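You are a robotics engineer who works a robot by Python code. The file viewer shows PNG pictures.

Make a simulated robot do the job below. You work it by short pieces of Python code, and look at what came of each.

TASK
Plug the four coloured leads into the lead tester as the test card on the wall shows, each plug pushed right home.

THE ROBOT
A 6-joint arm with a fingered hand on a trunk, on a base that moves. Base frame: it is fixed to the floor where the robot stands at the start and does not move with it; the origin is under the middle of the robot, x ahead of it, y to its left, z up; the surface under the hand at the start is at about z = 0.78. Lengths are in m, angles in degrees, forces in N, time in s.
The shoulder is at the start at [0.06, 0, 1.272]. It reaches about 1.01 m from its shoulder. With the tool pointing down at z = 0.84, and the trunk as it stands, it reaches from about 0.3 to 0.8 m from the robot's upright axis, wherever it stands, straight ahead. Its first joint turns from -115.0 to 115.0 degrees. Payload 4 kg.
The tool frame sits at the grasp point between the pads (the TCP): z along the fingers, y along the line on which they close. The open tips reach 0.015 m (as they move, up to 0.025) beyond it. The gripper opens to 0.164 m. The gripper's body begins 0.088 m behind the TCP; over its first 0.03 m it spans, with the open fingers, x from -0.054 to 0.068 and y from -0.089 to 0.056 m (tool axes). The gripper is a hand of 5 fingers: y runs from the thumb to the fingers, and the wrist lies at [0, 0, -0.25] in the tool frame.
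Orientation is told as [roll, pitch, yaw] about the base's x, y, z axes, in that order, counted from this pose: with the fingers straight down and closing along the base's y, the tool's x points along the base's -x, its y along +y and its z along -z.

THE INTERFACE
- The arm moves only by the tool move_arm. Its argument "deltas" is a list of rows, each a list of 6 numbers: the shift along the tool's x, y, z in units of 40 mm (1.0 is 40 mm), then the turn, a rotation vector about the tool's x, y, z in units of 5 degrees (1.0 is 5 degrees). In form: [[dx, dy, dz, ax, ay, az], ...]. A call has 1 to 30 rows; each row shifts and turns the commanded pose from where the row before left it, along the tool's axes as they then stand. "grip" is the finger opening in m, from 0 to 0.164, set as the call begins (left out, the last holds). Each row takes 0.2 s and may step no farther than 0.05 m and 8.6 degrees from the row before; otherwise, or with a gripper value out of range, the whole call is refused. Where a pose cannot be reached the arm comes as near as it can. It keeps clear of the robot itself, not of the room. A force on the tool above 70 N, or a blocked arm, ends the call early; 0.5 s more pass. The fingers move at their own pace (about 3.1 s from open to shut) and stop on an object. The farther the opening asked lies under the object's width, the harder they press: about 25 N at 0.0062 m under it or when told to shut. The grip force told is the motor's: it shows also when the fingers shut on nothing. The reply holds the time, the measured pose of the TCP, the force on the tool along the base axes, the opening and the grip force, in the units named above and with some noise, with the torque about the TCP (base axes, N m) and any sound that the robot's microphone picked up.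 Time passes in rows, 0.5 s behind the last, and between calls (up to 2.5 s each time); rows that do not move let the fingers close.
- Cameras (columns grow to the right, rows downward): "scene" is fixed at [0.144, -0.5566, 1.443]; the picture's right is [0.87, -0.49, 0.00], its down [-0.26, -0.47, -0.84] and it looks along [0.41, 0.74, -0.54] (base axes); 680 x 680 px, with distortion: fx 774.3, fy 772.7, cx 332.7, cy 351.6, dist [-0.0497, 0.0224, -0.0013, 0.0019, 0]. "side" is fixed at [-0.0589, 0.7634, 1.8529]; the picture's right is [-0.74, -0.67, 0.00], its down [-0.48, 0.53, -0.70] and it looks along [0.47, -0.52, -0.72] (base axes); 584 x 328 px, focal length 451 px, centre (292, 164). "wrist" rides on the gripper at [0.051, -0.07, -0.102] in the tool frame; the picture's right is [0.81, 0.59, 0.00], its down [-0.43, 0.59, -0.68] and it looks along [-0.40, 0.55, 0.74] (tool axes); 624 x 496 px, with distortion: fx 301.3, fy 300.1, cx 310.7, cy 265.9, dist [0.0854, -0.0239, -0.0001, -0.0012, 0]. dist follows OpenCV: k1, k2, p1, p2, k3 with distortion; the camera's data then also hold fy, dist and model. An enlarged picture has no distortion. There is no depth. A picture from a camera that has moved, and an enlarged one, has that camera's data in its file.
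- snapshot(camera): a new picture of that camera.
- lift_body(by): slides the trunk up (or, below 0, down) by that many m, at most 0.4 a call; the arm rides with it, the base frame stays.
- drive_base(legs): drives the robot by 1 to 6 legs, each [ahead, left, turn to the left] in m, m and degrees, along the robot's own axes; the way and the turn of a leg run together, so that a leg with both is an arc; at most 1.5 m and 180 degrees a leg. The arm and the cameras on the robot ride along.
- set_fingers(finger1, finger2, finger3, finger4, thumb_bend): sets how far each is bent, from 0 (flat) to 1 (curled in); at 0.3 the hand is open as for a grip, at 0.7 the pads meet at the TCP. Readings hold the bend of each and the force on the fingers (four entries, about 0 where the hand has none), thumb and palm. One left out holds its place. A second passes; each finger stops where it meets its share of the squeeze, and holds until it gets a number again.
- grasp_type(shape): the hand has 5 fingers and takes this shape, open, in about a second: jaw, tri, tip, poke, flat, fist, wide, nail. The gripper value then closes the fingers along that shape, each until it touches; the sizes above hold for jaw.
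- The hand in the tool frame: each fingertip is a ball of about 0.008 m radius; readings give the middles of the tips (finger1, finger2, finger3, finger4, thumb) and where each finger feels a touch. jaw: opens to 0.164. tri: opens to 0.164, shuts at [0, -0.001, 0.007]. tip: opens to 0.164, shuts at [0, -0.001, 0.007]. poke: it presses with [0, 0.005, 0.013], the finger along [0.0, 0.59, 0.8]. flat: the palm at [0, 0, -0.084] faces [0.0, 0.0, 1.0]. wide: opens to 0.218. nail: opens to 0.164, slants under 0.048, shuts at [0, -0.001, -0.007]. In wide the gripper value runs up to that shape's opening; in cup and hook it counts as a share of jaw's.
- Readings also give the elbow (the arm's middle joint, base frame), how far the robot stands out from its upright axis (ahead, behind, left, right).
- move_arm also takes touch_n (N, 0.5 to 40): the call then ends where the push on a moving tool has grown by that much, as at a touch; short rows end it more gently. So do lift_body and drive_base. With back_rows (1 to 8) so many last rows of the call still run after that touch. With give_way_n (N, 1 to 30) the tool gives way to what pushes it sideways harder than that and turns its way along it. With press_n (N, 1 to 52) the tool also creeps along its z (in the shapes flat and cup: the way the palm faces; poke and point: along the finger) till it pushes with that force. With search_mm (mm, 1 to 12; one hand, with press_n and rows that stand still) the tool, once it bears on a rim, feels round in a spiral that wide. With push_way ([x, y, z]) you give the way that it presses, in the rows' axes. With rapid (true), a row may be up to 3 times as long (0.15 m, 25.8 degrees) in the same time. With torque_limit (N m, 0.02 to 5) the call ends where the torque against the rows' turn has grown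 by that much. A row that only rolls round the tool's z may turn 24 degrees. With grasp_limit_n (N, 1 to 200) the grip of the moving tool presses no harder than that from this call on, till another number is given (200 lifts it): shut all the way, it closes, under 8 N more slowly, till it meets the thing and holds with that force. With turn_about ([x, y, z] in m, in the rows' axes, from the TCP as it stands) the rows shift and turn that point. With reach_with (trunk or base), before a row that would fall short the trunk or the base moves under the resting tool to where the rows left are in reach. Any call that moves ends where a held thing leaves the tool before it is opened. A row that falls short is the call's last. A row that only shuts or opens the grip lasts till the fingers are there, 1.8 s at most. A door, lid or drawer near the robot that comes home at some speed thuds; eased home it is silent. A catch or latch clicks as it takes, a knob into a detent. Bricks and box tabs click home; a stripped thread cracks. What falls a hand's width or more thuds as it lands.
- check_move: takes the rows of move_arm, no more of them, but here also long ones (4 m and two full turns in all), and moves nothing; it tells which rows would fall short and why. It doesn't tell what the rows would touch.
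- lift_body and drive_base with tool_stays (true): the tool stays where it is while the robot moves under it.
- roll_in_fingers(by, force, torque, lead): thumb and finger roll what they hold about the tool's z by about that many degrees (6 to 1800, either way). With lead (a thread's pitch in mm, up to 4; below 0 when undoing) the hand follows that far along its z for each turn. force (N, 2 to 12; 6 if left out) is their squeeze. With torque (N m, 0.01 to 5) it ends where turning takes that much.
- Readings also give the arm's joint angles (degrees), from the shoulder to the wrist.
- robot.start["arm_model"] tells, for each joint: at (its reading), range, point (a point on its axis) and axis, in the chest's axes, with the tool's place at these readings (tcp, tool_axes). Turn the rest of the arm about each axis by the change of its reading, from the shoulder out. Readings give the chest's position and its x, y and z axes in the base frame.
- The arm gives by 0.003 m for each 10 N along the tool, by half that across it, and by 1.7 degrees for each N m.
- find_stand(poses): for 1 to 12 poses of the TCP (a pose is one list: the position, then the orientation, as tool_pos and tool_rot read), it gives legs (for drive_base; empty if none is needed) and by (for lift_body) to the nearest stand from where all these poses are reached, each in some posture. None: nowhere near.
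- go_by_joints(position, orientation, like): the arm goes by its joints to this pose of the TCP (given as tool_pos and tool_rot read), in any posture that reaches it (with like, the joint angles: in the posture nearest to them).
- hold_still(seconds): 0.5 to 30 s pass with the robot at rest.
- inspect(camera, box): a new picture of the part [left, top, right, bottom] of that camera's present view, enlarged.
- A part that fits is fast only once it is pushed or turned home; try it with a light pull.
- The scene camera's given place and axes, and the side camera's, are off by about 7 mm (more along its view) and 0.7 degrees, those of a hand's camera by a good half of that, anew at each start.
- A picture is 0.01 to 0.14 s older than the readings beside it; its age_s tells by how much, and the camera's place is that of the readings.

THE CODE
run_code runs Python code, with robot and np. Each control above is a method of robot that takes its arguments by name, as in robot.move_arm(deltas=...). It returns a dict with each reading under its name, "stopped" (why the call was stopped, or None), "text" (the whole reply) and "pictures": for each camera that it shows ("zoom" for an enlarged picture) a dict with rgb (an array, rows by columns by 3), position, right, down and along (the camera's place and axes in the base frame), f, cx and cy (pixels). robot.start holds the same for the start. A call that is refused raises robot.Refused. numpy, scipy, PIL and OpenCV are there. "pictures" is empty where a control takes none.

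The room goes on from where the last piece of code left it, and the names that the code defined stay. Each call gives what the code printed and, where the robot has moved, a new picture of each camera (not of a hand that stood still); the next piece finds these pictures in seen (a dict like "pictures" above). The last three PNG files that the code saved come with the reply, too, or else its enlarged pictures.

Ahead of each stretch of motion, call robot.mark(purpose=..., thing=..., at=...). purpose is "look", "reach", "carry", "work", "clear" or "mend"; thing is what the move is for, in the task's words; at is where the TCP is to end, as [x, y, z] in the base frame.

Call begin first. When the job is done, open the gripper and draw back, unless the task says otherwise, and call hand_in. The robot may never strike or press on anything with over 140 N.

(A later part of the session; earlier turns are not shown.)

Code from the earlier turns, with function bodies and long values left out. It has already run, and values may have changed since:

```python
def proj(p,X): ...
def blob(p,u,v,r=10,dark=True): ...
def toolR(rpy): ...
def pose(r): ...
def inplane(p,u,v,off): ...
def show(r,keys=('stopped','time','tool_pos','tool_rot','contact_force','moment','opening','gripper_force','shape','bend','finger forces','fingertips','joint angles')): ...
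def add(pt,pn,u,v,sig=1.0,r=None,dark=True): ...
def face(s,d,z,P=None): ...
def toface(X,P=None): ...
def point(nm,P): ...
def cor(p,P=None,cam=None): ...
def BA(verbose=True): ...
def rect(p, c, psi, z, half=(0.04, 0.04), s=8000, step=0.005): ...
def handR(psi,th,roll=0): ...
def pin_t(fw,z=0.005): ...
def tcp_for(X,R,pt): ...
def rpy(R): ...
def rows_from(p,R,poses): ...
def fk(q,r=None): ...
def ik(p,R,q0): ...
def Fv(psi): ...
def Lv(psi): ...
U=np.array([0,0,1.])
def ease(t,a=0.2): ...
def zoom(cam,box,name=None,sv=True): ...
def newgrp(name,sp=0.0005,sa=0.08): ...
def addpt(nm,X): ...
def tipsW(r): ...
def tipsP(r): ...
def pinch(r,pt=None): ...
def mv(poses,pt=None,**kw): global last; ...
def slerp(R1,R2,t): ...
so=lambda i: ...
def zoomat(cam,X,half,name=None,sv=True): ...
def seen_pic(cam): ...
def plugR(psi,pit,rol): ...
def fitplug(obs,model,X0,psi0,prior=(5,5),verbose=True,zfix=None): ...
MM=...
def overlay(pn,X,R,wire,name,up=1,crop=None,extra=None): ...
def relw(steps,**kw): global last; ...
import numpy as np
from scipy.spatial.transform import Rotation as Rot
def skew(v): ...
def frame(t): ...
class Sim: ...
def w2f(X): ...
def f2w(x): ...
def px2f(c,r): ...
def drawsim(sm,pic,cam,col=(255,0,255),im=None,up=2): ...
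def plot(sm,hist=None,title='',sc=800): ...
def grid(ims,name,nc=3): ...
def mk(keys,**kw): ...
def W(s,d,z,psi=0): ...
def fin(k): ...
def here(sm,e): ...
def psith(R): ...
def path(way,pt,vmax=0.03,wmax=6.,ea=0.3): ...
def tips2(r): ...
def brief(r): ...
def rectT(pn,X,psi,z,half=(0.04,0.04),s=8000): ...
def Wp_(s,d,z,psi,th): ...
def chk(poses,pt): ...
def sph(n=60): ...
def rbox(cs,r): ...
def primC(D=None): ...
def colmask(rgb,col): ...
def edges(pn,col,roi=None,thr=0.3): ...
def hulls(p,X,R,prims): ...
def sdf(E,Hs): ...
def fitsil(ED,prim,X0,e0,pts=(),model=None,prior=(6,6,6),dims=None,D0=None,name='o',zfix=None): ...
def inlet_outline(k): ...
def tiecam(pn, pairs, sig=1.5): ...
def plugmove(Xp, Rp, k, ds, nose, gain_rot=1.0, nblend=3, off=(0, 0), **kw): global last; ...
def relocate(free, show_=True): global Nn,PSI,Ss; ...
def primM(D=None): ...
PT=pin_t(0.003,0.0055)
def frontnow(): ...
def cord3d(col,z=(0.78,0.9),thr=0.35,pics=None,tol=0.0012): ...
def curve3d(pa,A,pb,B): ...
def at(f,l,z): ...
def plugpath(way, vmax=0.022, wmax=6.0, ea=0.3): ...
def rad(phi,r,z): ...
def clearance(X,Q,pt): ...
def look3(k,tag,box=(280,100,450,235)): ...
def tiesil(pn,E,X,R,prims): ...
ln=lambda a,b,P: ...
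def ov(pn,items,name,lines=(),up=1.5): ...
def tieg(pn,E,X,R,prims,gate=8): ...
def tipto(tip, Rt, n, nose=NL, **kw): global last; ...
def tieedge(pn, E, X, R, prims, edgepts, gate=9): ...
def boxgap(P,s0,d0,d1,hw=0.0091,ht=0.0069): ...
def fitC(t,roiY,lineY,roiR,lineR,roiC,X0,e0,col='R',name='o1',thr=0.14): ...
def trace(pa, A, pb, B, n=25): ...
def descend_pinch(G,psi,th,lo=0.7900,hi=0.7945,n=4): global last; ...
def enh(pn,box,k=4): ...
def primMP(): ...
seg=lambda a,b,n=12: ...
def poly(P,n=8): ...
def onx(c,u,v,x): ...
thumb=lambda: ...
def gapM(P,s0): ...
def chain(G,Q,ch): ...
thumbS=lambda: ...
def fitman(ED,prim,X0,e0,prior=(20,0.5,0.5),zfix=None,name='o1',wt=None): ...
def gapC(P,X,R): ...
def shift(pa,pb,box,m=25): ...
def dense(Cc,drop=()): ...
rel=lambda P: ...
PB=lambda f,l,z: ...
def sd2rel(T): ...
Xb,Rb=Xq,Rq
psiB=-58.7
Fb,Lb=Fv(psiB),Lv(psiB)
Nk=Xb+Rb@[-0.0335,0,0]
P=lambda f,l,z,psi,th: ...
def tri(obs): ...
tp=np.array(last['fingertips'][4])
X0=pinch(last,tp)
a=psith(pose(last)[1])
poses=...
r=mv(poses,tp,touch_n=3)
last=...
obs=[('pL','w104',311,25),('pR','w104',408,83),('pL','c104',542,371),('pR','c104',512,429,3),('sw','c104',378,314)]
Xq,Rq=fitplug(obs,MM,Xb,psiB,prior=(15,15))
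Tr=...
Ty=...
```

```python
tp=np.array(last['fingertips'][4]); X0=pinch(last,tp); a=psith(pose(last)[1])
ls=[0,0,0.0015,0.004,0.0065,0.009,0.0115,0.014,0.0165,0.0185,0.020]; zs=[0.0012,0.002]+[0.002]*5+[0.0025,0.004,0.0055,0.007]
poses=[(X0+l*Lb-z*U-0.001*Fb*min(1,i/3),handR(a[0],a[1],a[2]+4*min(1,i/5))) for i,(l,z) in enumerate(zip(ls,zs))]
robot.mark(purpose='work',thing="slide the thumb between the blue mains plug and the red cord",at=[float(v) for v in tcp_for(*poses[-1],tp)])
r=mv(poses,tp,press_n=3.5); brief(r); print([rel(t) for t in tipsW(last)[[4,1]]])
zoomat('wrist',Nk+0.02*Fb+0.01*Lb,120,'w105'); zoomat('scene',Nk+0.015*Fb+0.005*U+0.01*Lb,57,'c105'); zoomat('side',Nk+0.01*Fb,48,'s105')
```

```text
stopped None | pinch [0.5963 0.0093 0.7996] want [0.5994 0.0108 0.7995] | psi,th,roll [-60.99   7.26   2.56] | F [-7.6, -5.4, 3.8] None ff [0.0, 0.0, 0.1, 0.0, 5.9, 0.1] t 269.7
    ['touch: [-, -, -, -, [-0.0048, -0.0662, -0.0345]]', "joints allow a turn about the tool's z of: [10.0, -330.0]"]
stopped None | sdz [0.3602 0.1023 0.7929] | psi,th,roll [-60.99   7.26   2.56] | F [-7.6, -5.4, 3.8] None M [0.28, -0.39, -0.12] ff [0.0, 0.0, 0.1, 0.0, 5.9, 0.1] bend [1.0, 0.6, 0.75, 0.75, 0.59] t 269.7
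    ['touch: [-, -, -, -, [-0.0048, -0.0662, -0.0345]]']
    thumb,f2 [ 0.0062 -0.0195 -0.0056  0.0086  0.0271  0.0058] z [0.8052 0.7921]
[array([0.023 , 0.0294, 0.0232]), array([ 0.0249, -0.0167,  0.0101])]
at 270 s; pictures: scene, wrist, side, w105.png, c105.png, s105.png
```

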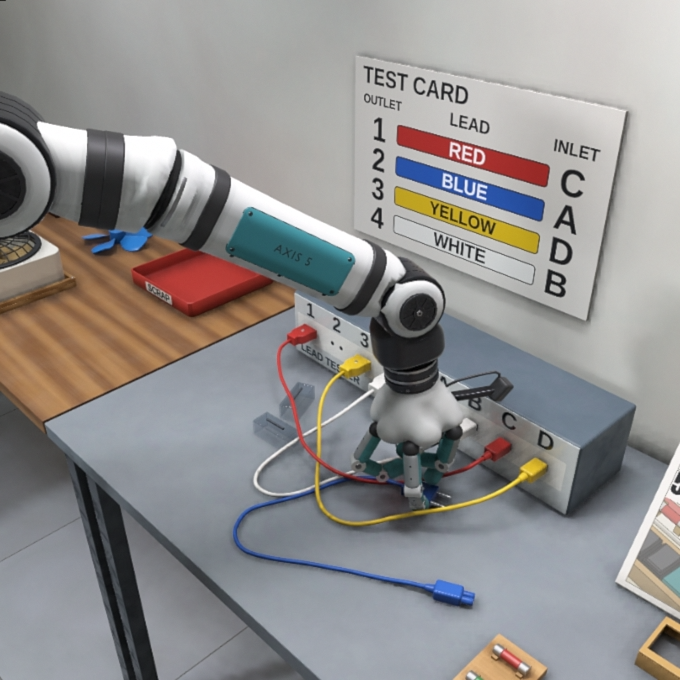

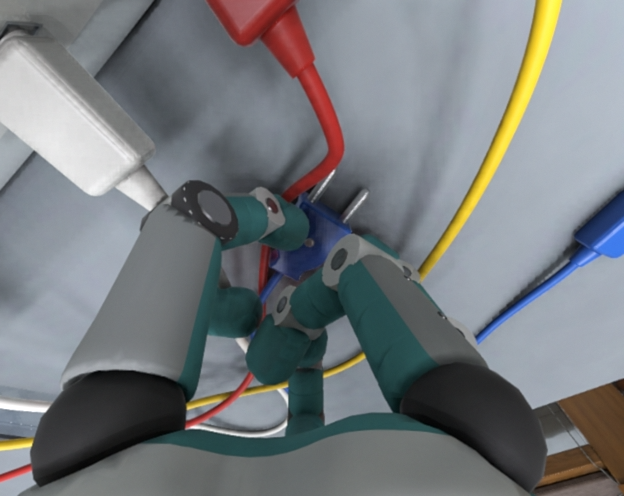

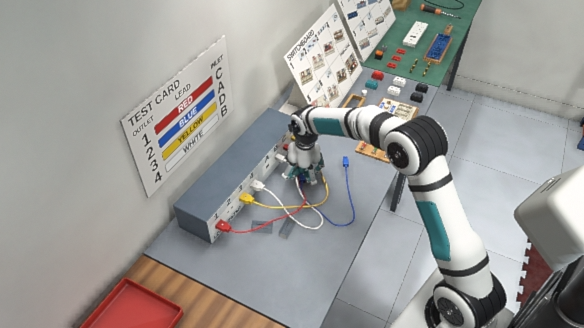

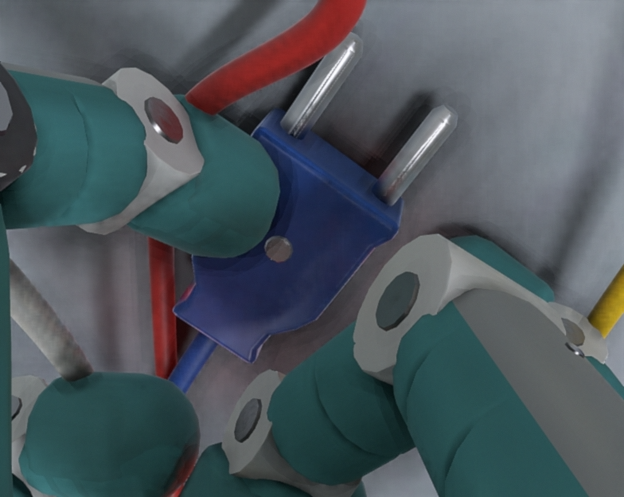

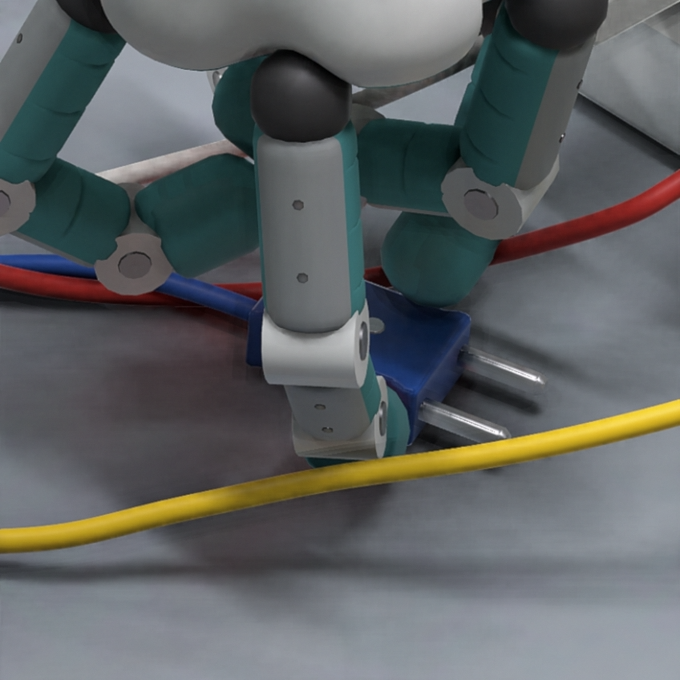

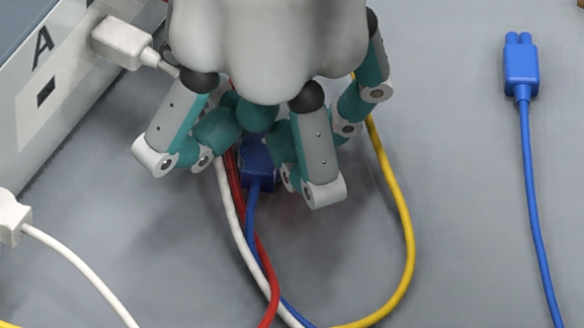

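```python
obs=[('pL','w105',350,43),('pR','w105',444,114),('sw','w105',278,248),('pL','c105',538,382),('pR','c105',503,435,3),('sw','c105',375,325,2)]
Xq,Rq=fitplug(obs,MM,Xb,psiB,prior=(15,15))
print('front',rel(Xq),'neck',rel(Xq+Rq@[-0.0335,0,0]),[rel(t) for t in tipsW(last)[[4,1]]])
ov('w105',[(Xq,Rq,primMP())],'o1')
Tr=trace('w105',[(342,2),(318,35),(265,65),(203,98),(170,170),(161,245),(163,310),(166,372)],'c105',[(680,185),(640,210),(570,232),(497,251),(430,268),(372,277),(240,292),(150,297),(70,290),(0,276)],14)
print(sd2rel(Tr))
p,R=pose(last); C_=p+R@[-0.0048,-0.0662,-0.0345]; print('contact',toface(C_),rel(C_))
zoomat('side',C_,25,'s106'); zoomat('wrist',C_,90,'w106')
```

```text
front centre [ 0.592  -0.0069  0.7876] sdz [0.3718 0.0912 0.7876] psi,pitch,roll [-60.48   1.8   -5.8 ] sd [0.17 0.17 0.3  0.77 1.   2.25] 
 res [-0.2  1.6 -1.4  0.3  2.3 -2.4  0.3  0.2 -0.8 -1.1  0.5 -1.2  0.1 -0.4]
front [0.035  0.0172 0.0056] neck [0.0015 0.0183 0.0046] [array([0.023 , 0.0294, 0.0232]), array([ 0.0249, -0.0167,  0.0101])]
[[ 0.0641  0.038   0.046   0.8374]
 [ 0.0598  0.0376  0.0425  0.9525]
 [ 0.0552  0.0384  0.0385  0.3041]
 [ 0.0502  0.04    0.0335  0.5006]
 [ 0.0446  0.042   0.028   0.787 ]
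 [ 0.038   0.0434  0.022   0.1247]
 [ 0.0302  0.0431  0.016   0.636 ]
 [ 0.0218  0.0414  0.011   0.3202]
 [ 0.0136  0.0391  0.0075  0.6407]
 [ 0.0054  0.0361  0.0045  0.704 ]
 [-0.0026  0.0325  0.0025  0.2341]
 [-0.0108  0.0283  0.001   0.6824]
 [-0.0191  0.0238  0.      1.2139]
 [-0.0274  0.0193  0.      3.7932]]
contact [0.3497 0.0402 0.8371] [0.0306 0.0727 0.0551]
at 270 s; pictures: o1.png, s106.png, w106.png
```

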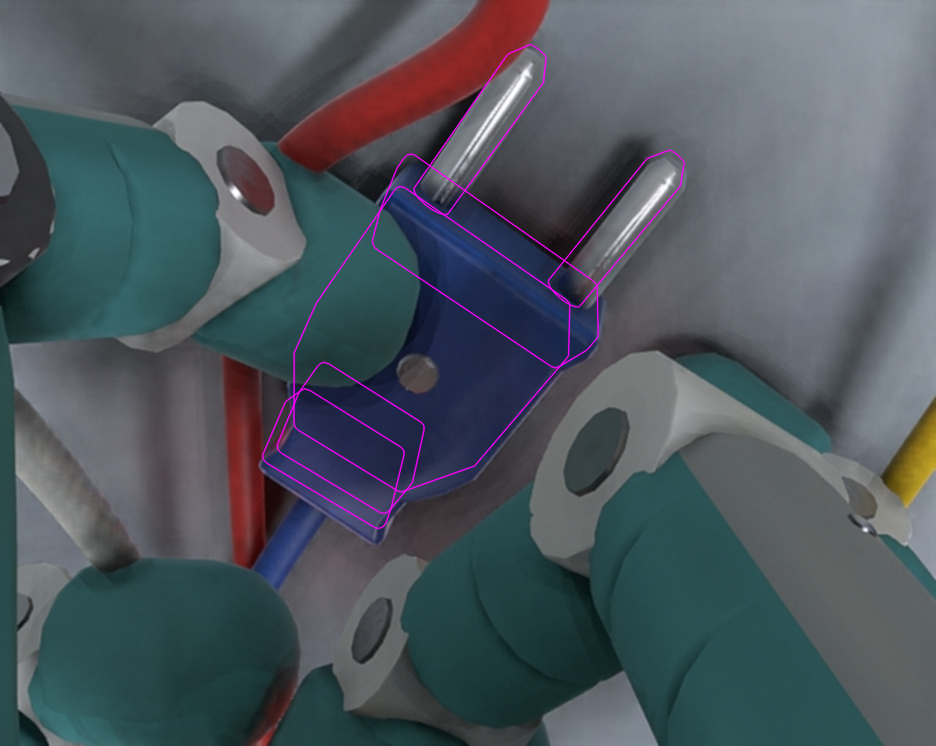

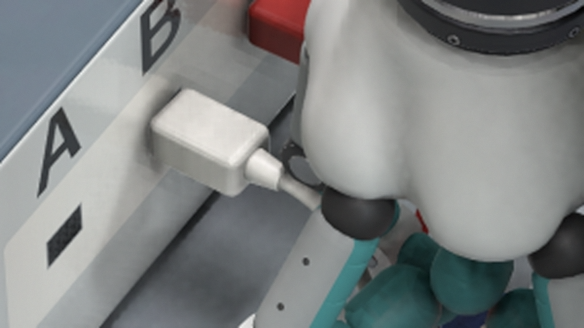

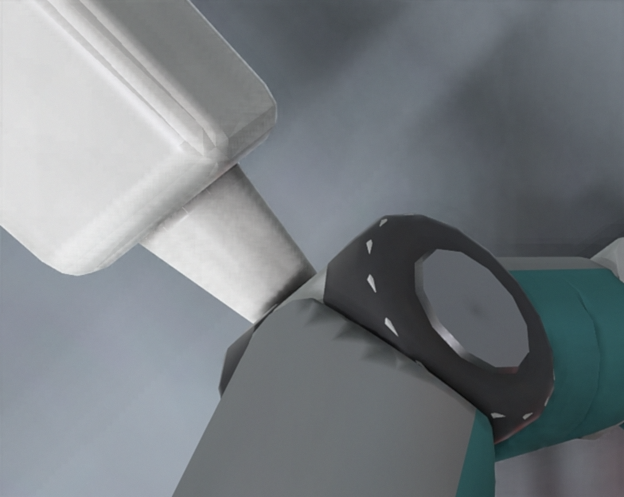

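```python
c=rel(pinch(last)); print(c)
P4=lambda f,l,z,psi,th,ro:P(f,l,z,psi,th)[:3]+(ro,)
way=[P4(c[0]-0.001,c[1]-0.006,c[2]+0.008,-61,8,3),P4(0.017,-0.006,0.0225,-61,9,3),P4(0.0165,-0.0135,0.0225,-61,10,3)]
poses=path(way,PT,vmax=0.006,wmax=3); print(len(poses)); ok=chk(poses,PT)
if ok:
    robot.mark(purpose='mend',thing="blue lead's mains plug",at=[float(v) for v in tcp_for(way[-1][0],handR(-61,10),PT)])
    r=mv(poses,PT); brief(r); print(rel(pinch(last)),[rel(t) for t in tipsW(last)[[4,1]]])
zoomat('wrist',Nk+0.02*Fb,120,'w107'); zoomat('scene',Nk+0.015*Fb+0.005*U,57,'c107'); zoomat('side',Nk+0.01*Fb,48,'s107')
```

```text
[0.0204 0.0105 0.0109]
7
every row is in reach | joints min [ 12.  29.  -0.  90.  -8.  47. 159.] max [ 13.  34.   0.  96.  -5.  50. 161.]
stopped stopped in row 7: the held thing left the tool; the commanded pose is now the measured one | pinch [ 0.5669 -0.0023  0.8016] want [ 0.5561 -0.007   0.8045] | psi,th,roll [-60.99   8.78   2.37] | F [-1.1, -0.6, -0.8] None ff [0.1, 0.0, 0.1, 0.0, 0.1, 0.0] t 272.2
    ["joints allow a turn about the tool's z of: [10.0, -330.0]", 'stopped in row 7: the held thing left the tool; the commanded pose is now the measured one']
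stopped stopped in row 7: the held thing left the tool; the commanded pose is now the measured one | sdz [0.3619 0.1148 0.8016] | psi,th,roll [-60.99   8.78   2.37] | F [-1.1, -0.6, -0.8] None M [0.02, -0.02, -0.03] ff [0.1, 0.0, 0.1, 0.0, 0.1, 0.0] bend [1.0, 0.6, 0.75, 0.75, 0.61] t 272.2
    thumb,f2 [ 0.0067 -0.0203  0.0021  0.0086  0.0271  0.0058] z [0.8064 0.8011]
[ 0.0181 -0.0018  0.0196] [array([0.022 , 0.0182, 0.0244]), array([ 0.0225, -0.0291,  0.0191])]
at 272 s; pictures: scene, wrist, side, w107.png, c107.png, s107.png
```

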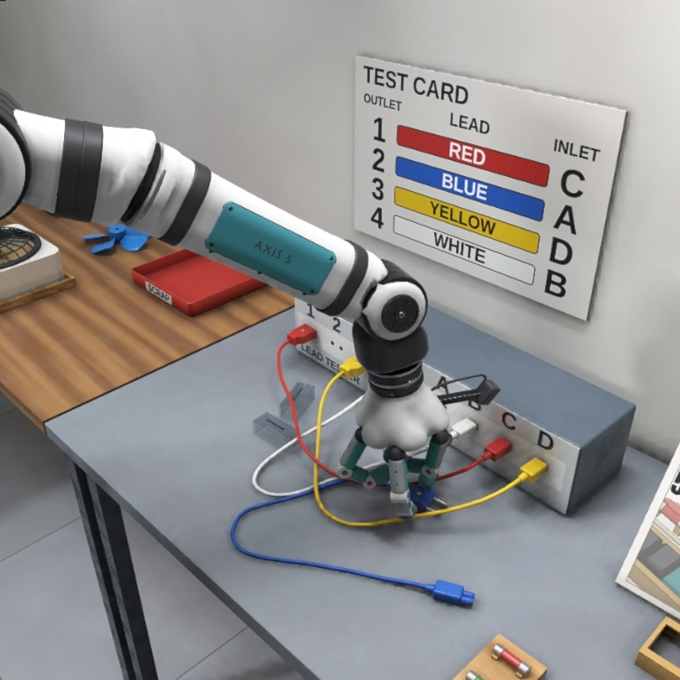

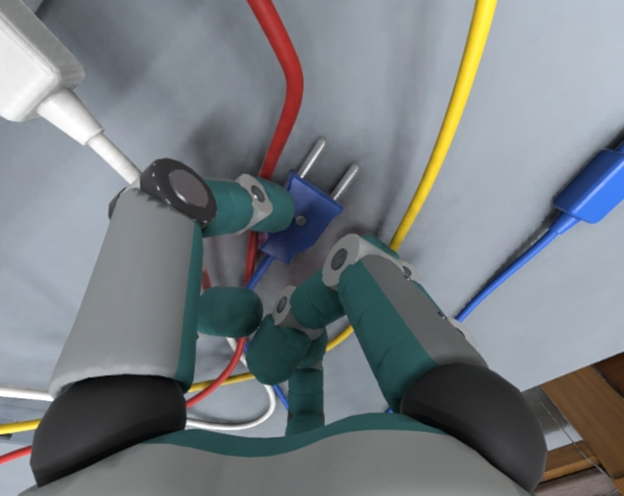

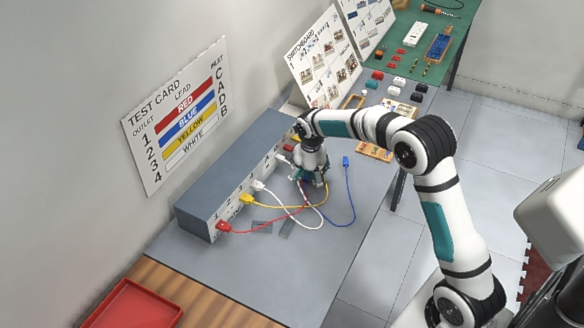

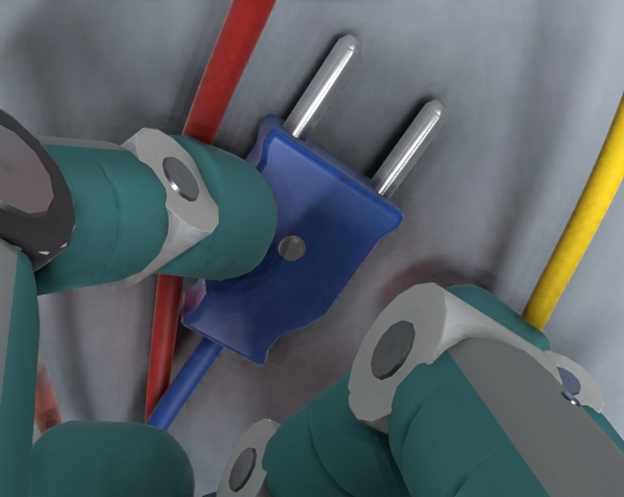

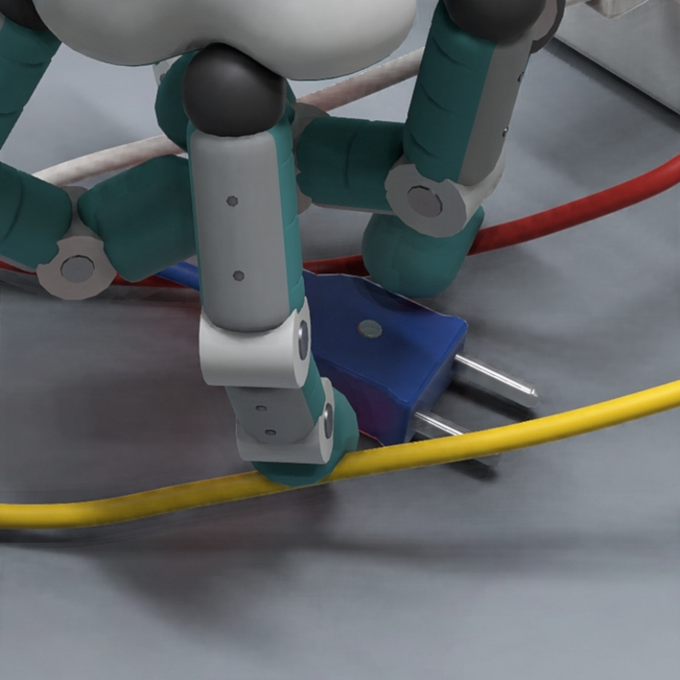

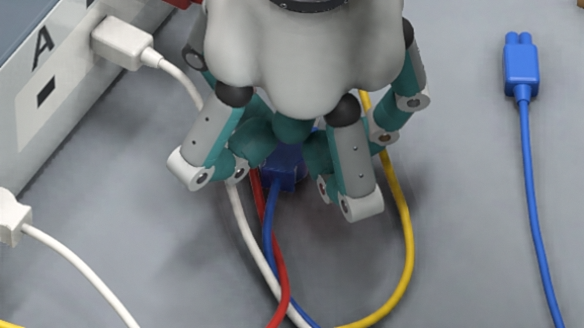

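```python
obs=[('pL','w107',348,44),('pR','w107',434,109),('sw','w107',291,247),('pL','c107',532,397),('pR','c107',493,457,4),('sw','c107',370,328)]
Xq,Rq=fitplug(obs,MM,Xb,psiB,prior=(15,15))
e=Rot.from_matrix(Rq).as_euler('ZYX',degrees=True)
ED={'w107':edges('w107','B',(175,105,420,380),0.35),'c107':edges('c107','B',(300,265,480,450),0.35)}
Xs,Rs,_=fitsil(ED,primM,Xq,np.array([e[0],-e[1],e[2]]),pts=obs,model=MM,prior=(4,4,3),name='fit')
print('front',rel(Xq),rel(Xs),'neck',rel(Xq+Rq@[-0.0335,0,0]),rel(Xs+Rs@[-0.0335,0,0]),[rel(t) for t in tipsW(last)[[4,1]]])
Tr=trace('w107',[(254,2),(226,70),(199,136),(178,210),(168,280),(160,350),(155,415)],'c107',[(680,168),(620,197),(550,222),(473,243),(420,255),(360,266),(300,270),(200,277),(130,278),(0,262)],12)
print(sd2rel(Tr))
```

```text
front centre [ 0.5809 -0.0135  0.7874] sdz [0.3758 0.1035 0.7874] psi,pitch,roll [-60.75  -6.09   1.5 ] sd [0.16 0.16 0.27 0.68 0.96 2.09] 
 res [ 0.2  0.   0.1 -0.1  0.1 -0.4 -1.  -0.5 -0.6 -0.3  0.6  0.3 -0.4  0.1]
front sdz [0.3746 0.104  0.7881] psi-PSI,pitch,roll [-72.18  -5.    -6.53]  {'w107': (186, 1.87), 'c107': (116, 1.6)}
front [0.0348 0.0043 0.0054] [0.0335 0.0042 0.0061] neck [0.0016 0.0055 0.009 ] [0.0001 0.0048 0.0091] [array([0.022 , 0.0182, 0.0244]), array([ 0.0225, -0.0291,  0.0191])]
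[[ 0.0546  0.0324  0.04    0.106 ]
 [ 0.0494  0.0315  0.036   0.7033]
 [ 0.0435  0.0306  0.0315  0.6698]
 [ 0.0369  0.0295  0.027   0.6078]
 [ 0.0296  0.0282  0.0225  0.5094]
 [ 0.0217  0.0263  0.018   0.7314]
 [ 0.0133  0.0238  0.014   0.4613]
 [ 0.005   0.0208  0.0115  0.2869]
 [-0.0034  0.0176  0.01    0.837 ]
 [-0.013   0.0139  0.0075  0.4533]
 [-0.0232  0.0098  0.0055  0.8228]
 [-0.0333  0.0054  0.0045  0.5515]]
at 272 s; pictures: fit.png
```

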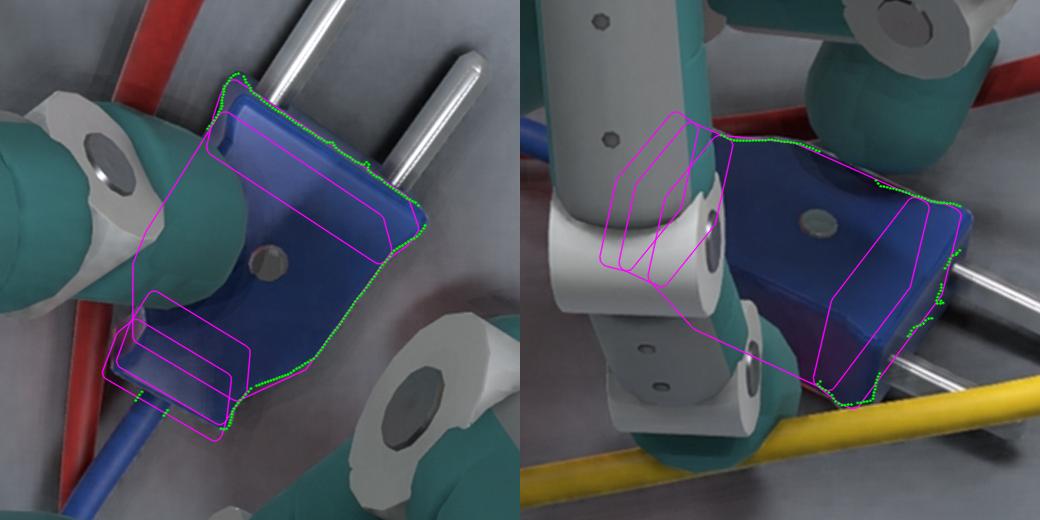

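```python
tp=np.array(last['fingertips'][4]); print(rel(pinch(last,tp)))
way=[P4(0.0215,0.0186,0.0210,-61,9,2),P4(0.0195,0.022,0.0185,-60.7,10,1),P4(0.0145,0.0255,0.015,-60.2,11.5,-1),P4(0.007,0.0255,0.013,-59.7,12.5,-2)]
poses=path(way,tp,vmax=0.003,wmax=1.5,ea=0.15); print(len(poses)); ok=chk(poses,tp)
if ok:
    robot.mark(purpose='reach',thing="blue lead's mains plug",at=[float(v) for v in tcp_for(*poses[-1],tp)])
    r=mv(poses,tp,touch_n=8); brief(r); print(rel(pinch(last)),[rel(t) for t in tipsW(last)[[4,1]]])
zoomat('wrist',Nk+0.015*Fb+0.005*Lb,120,'w108'); zoomat('scene',Nk+0.01*Fb+0.005*U,57,'c108'); zoomat('side',Nk+0.01*Fb,48,'s108')
```

```text
[0.022  0.0182 0.0244]
10
every row is in reach | joints min [  9.  31.  -0.  92. -15.  49. 160.] max [ 13.  32.   0.  93.  -7.  49. 168.]
stopped None | pinch [0.5851 0.0213 0.7958] want [0.5845 0.0213 0.795 ] | psi,th,roll [-59.91  12.43  -1.54] | F [1.1, -3.5, 1.8] None ff [0.0, 0.0, 0.0, 0.1, 0.1, 0.0] t 274.9
    ["joints allow a turn about the tool's z of: [0.0, -340.0]"]
stopped None | sdz [0.3462 0.1123 0.7923] | psi,th,roll [-59.91  12.43  -1.54] | F [1.1, -3.5, 1.8] None M [0.14, -0.11, -0.23] ff [0.0, 0.0, 0.0, 0.1, 0.1, 0.0] bend [1.0, 0.6, 0.75, 0.75, 0.62] t 274.9
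    thumb,f2 [ 0.0067 -0.0192  0.0019  0.0086  0.0271  0.0058] z [0.7961 0.7939]
[0.004  0.0056 0.0103] [array([0.0072, 0.0248, 0.0141]), array([ 0.0089, -0.0215,  0.0119])]
at 275 s; pictures: scene, wrist, side, w108.png, c108.png, s108.png
```

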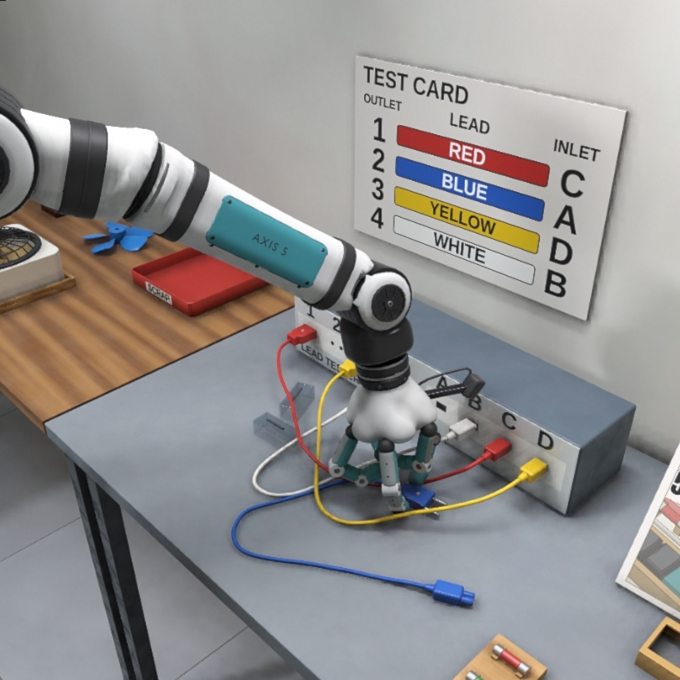

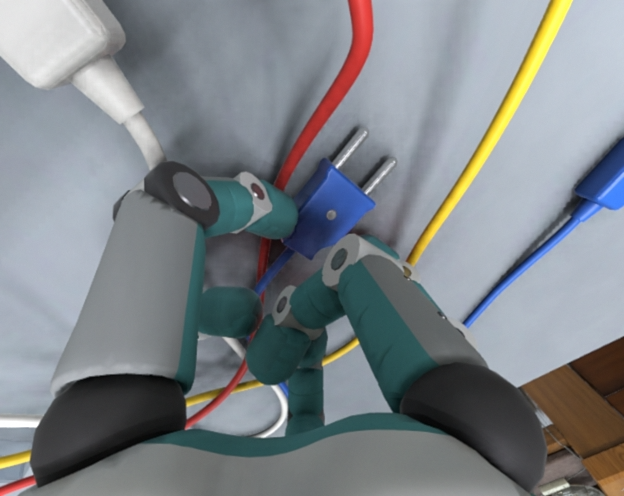

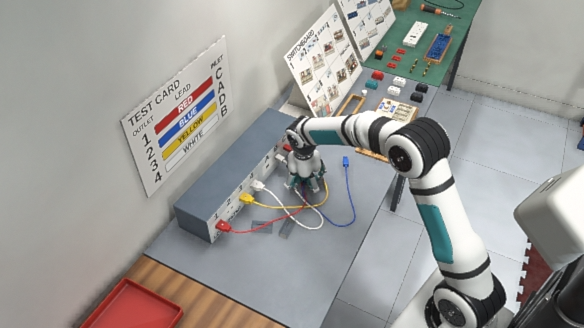

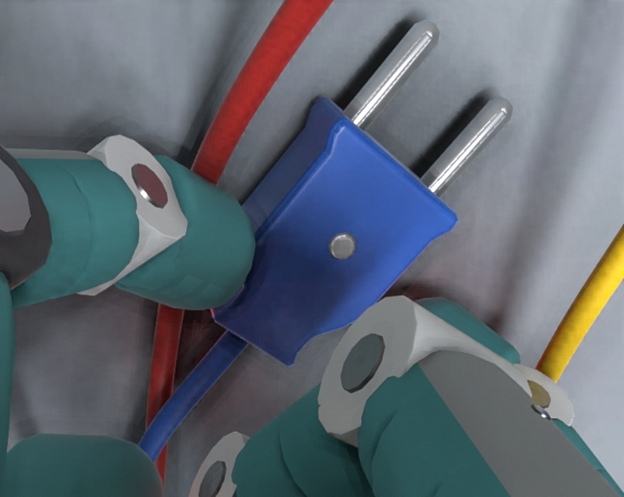

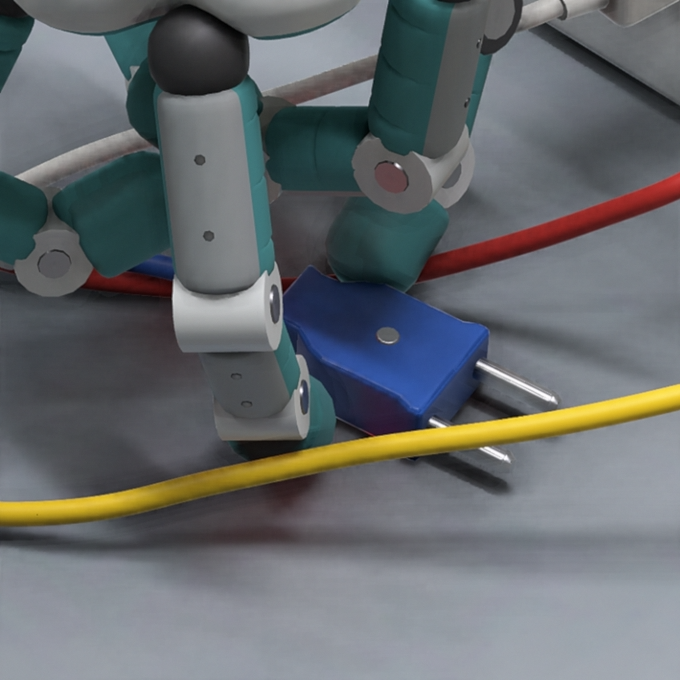

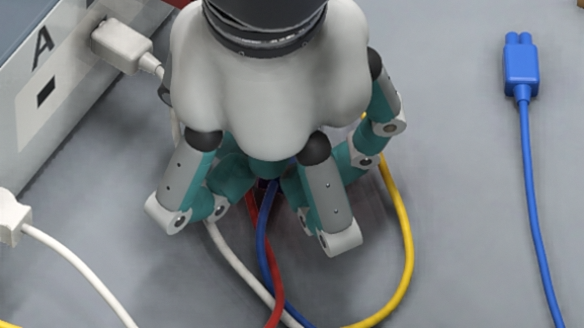

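```python
obs=[('pL','w108',425,32),('pR','w108',500,107),('sw','w108',342,245),('pL','c108',551,399),('pR','c108',504,456),('sw','c108',387,335)]
Xq,Rq=fitplug(obs,MM,Xb,psiB,prior=(15,15))
e=Rot.from_matrix(Rq).as_euler('ZYX',degrees=True)
ED={'w108':edges('w108','B',(205,85,470,380),0.35),'c108':edges('c108','B',(280,255,500,430),0.35)}
Xs,Rs,_=fitsil(ED,primM,Xq,np.array([e[0],-e[1],e[2]]),pts=obs,model=MM,prior=(4,4,3),name='fit')
print('front',rel(Xq),rel(Xs),'neck',rel(Xq+Rq@[-0.0335,0,0]),rel(Xs+Rs@[-0.0335,0,0]),[rel(t) for t in tipsW(last)[[4,1]]])
Tr=trace('w108',[(310,2),(272,55),(234,115),(206,175),(180,245),(168,312),(160,380),(157,430)],'c108',[(680,187),(610,214),(520,243),(425,270),(360,280),(290,286),(170,287),(100,282),(0,262)],12)
print(sd2rel(Tr))
```

```text
front centre [ 0.5793 -0.0143  0.7891] sdz [0.3763 0.1052 0.7891] psi,pitch,roll [-64.35  -0.15   2.63] sd [0.15 0.13 0.22 0.49 0.73 1.38] 
 res [-0.6  0.9  0.   1.3 -0.6  0.6  0.9 -0.2  1.9  1.1  0.9  0.2 -0.   0.2]
front sdz [0.3762 0.1054 0.7891] psi-PSI,pitch,roll [-77.02  -1.15   0.51]  {'w108': (251, 0.93), 'c108': (143, 0.88)}
front [0.0347 0.0026 0.0071] [0.0346 0.0024 0.0071] neck [0.0014 0.0059 0.0072] [0.0013 0.0058 0.0078] [array([0.0072, 0.0248, 0.0141]), array([ 0.0089, -0.0215,  0.0119])]
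[[ 0.047   0.0336  0.033   0.728 ]
 [ 0.042   0.0332  0.0295  1.0379]
 [ 0.0364  0.0325  0.025   0.2892]
 [ 0.0302  0.0316  0.0205  0.7884]
 [ 0.0232  0.0299  0.0155  0.9438]
 [ 0.0156  0.0281  0.0115  0.747 ]
 [ 0.0073  0.0259  0.0075  0.7619]
 [-0.001   0.0231  0.005   0.8929]
 [-0.0097  0.0195  0.003   0.872 ]
 [-0.0188  0.0154  0.0015  0.6655]
 [-0.028   0.0112  0.001   0.4535]
 [-0.037   0.0067  0.0015  1.1145]]
at 275 s; pictures: fit.png
```

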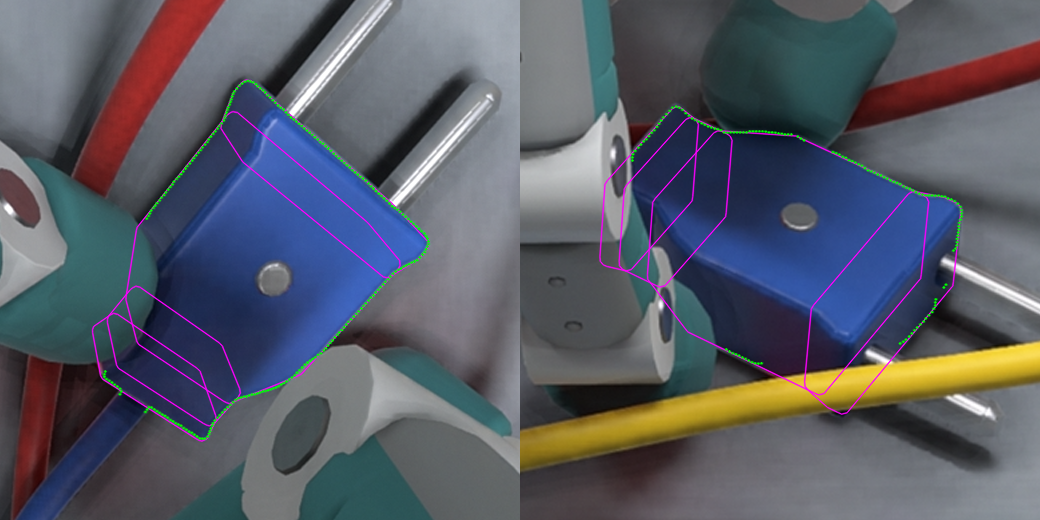

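```python
c=rel(pinch(last)); print(c)
way=[P4(c[0],c[1]-0.0005,c[2]-0.0022,-59.9,12.4,-3),P4(c[0]-0.001,c[1]-0.005,c[2]-0.0028,-59.9,12.4,-3.5),P4(c[0]-0.002,c[1]-0.009,c[2]-0.0028,-59.9,12.4,-3.5)]
poses=path(way,PT,vmax=0.0025,wmax=1.2,ea=0.15); print(len(poses)); ok=chk(poses,PT)
if ok:
    r=mv(poses,PT,touch_n=9); brief(r); print(rel(pinch(last)),[rel(t) for t in tipsW(last)[[4,1]]])
zoomat('wrist',Nk+0.015*Fb,120,'w109'); zoomat('scene',Nk+0.01*Fb+0.005*U,57,'c109'); zoomat('side',Nk+0.01*Fb,48,'s109')
```

```text
[0.004  0.0056 0.0103]
6
every row is in reach | joints min [  8.  32.  -0.  92. -16.  50. 168.] max [  9.  33.   0.  94. -15.  51. 168.]
stopped None | pinch [0.5558 0.0116 0.7906] want [0.5572 0.0106 0.7895] | psi,th,roll [-59.88  12.57  -3.74] | F [1.3, -1.1, 1.9] None ff [0.0, 0.0, 0.0, 0.0, 0.1, 0.1] t 276.7
    ["joints allow a turn about the tool's z of: [0.0, -340.0]"]
stopped None | sdz [0.346  0.1226 0.7906] | psi,th,roll [-59.88  12.57  -3.74] | F [1.3, -1.1, 1.9] None M [0.03, -0.06, -0.02] ff [0.0, 0.0, 0.0, 0.0, 0.1, 0.1] bend [1.0, 0.6, 0.75, 0.75, 0.63] t 276.7
    thumb,f2 [ 0.0055 -0.0188  0.0014  0.0086  0.0271  0.0058] z [0.7939 0.7933]
[ 0.0004 -0.0041  0.0086] [array([0.0023, 0.0149, 0.0119]), array([ 0.0053, -0.0312,  0.0113])]
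at 278 s; pictures: scene, wrist, side, w109.png, c109.png, s109.png
```

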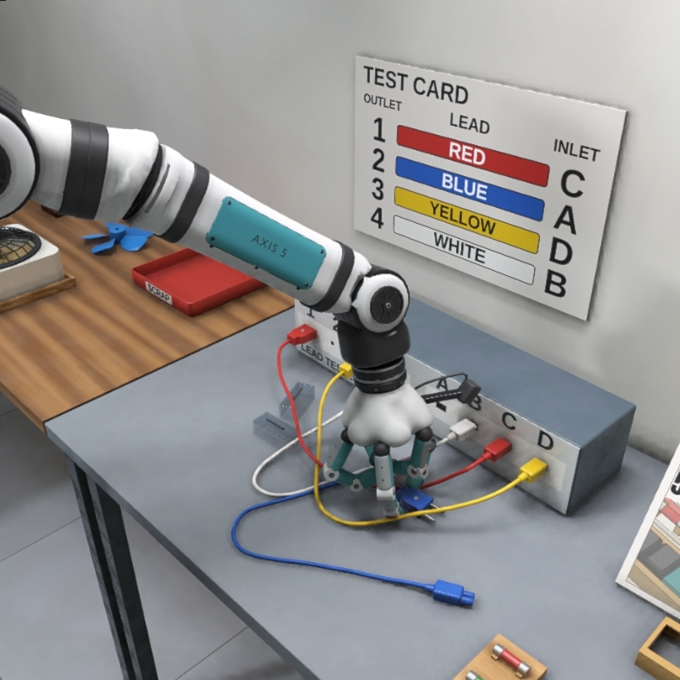

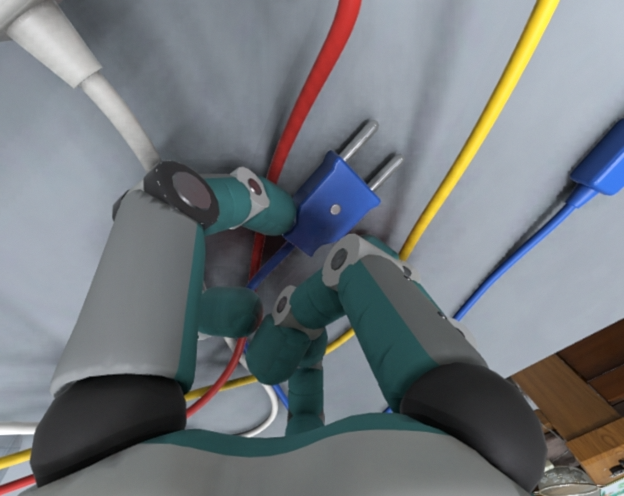

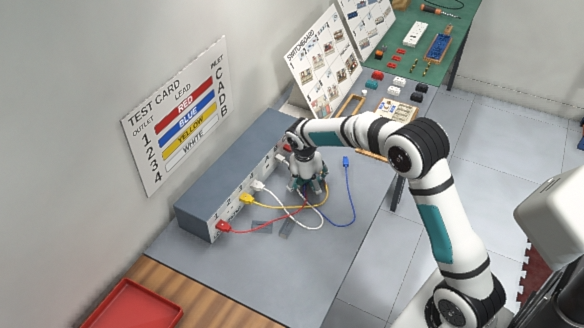

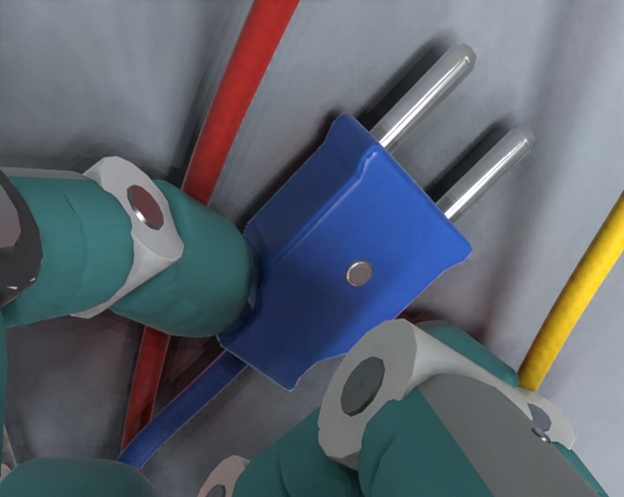

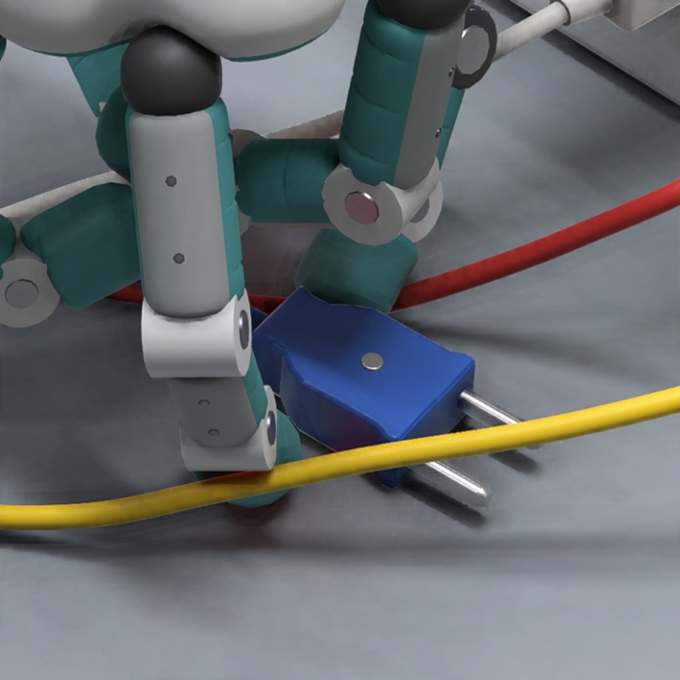

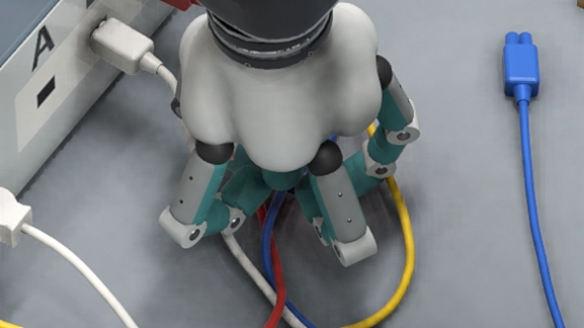

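```python
obs=[('pL','w109',462,56),('pR','w109',522,138),('sw','w109',358,273),('pL','c109',532,434,4),('pR','c109',484,495),('sw','c109',372,360)]
Xq,Rq=fitplug(obs,MM,Xb,psiB,prior=(15,15))
e=Rot.from_matrix(Rq).as_euler('ZYX',degrees=True)
ED={'w109':edges('w109','B',(205,105,480,395),0.35),'c109':edges('c109','B',(255,280,485,495),0.35)}
Xs,Rs,_=fitsil(ED,primM,Xq,np.array([e[0],-e[1],e[2]]),pts=obs,model=MM,prior=(4,4,3),name='fit')
print('front',rel(Xq),rel(Xs),'neck',rel(Xq+Rq@[-0.0335,0,0]),rel(Xs+Rs@[-0.0335,0,0]),[rel(t) for t in tipsW(last)[[4,1]]])
Tr=trace('w109',[(277,2),(246,70),(218,135),(196,195),(172,265),(154,335),(143,390),(134,440)],'c109',[(680,194),(610,222),(500,262),(400,297),(340,303),(270,304),(200,300),(115,292),(0,260)],12)
print(sd2rel(Tr))
```

```text
front centre [ 0.5696 -0.0182  0.79  ] sdz [0.378  0.1155 0.79  ] psi,pitch,roll [-69.24  -1.59   7.35] sd [0.18 0.13 0.23 0.46 0.74 1.52] 
 res [ 0.4 -4.   1.5 -3.7  2.9 -4.  -1.8 -1.2 -8.8 -2.7 -6.6 -1.6 -0.1  0.5]
front sdz [0.3774 0.1157 0.7903] psi-PSI,pitch,roll [-81.51  -0.99  -4.09]  {'w109': (240, 1.19), 'c109': (117, 1.89)}
front [ 0.033  -0.0078  0.008 ] [ 0.0324 -0.0078  0.0083] neck [ 0.0001 -0.0016  0.0089] [-0.0006 -0.0017  0.0088] [array([0.0023, 0.0149, 0.0119]), array([ 0.0053, -0.0312,  0.0113])]
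[[ 0.042   0.0298  0.029   0.9687]
 [ 0.0373  0.0284  0.025   1.0902]
 [ 0.032   0.0269  0.021   0.8843]
 [ 0.026   0.0251  0.0165  0.623 ]
 [ 0.0192  0.0228  0.0115  0.9018]
 [ 0.012   0.0206  0.008   0.6039]
 [ 0.0045  0.0185  0.0055  0.5009]
 [-0.0035  0.0162  0.0035  0.7505]
 [-0.0119  0.0135  0.002   0.6443]
 [-0.0205  0.0104  0.001   0.3875]
 [-0.0296  0.0071  0.0005  0.7952]
 [-0.0389  0.0037  0.0005  0.54  ]]
at 278 s; pictures: fit.png
```

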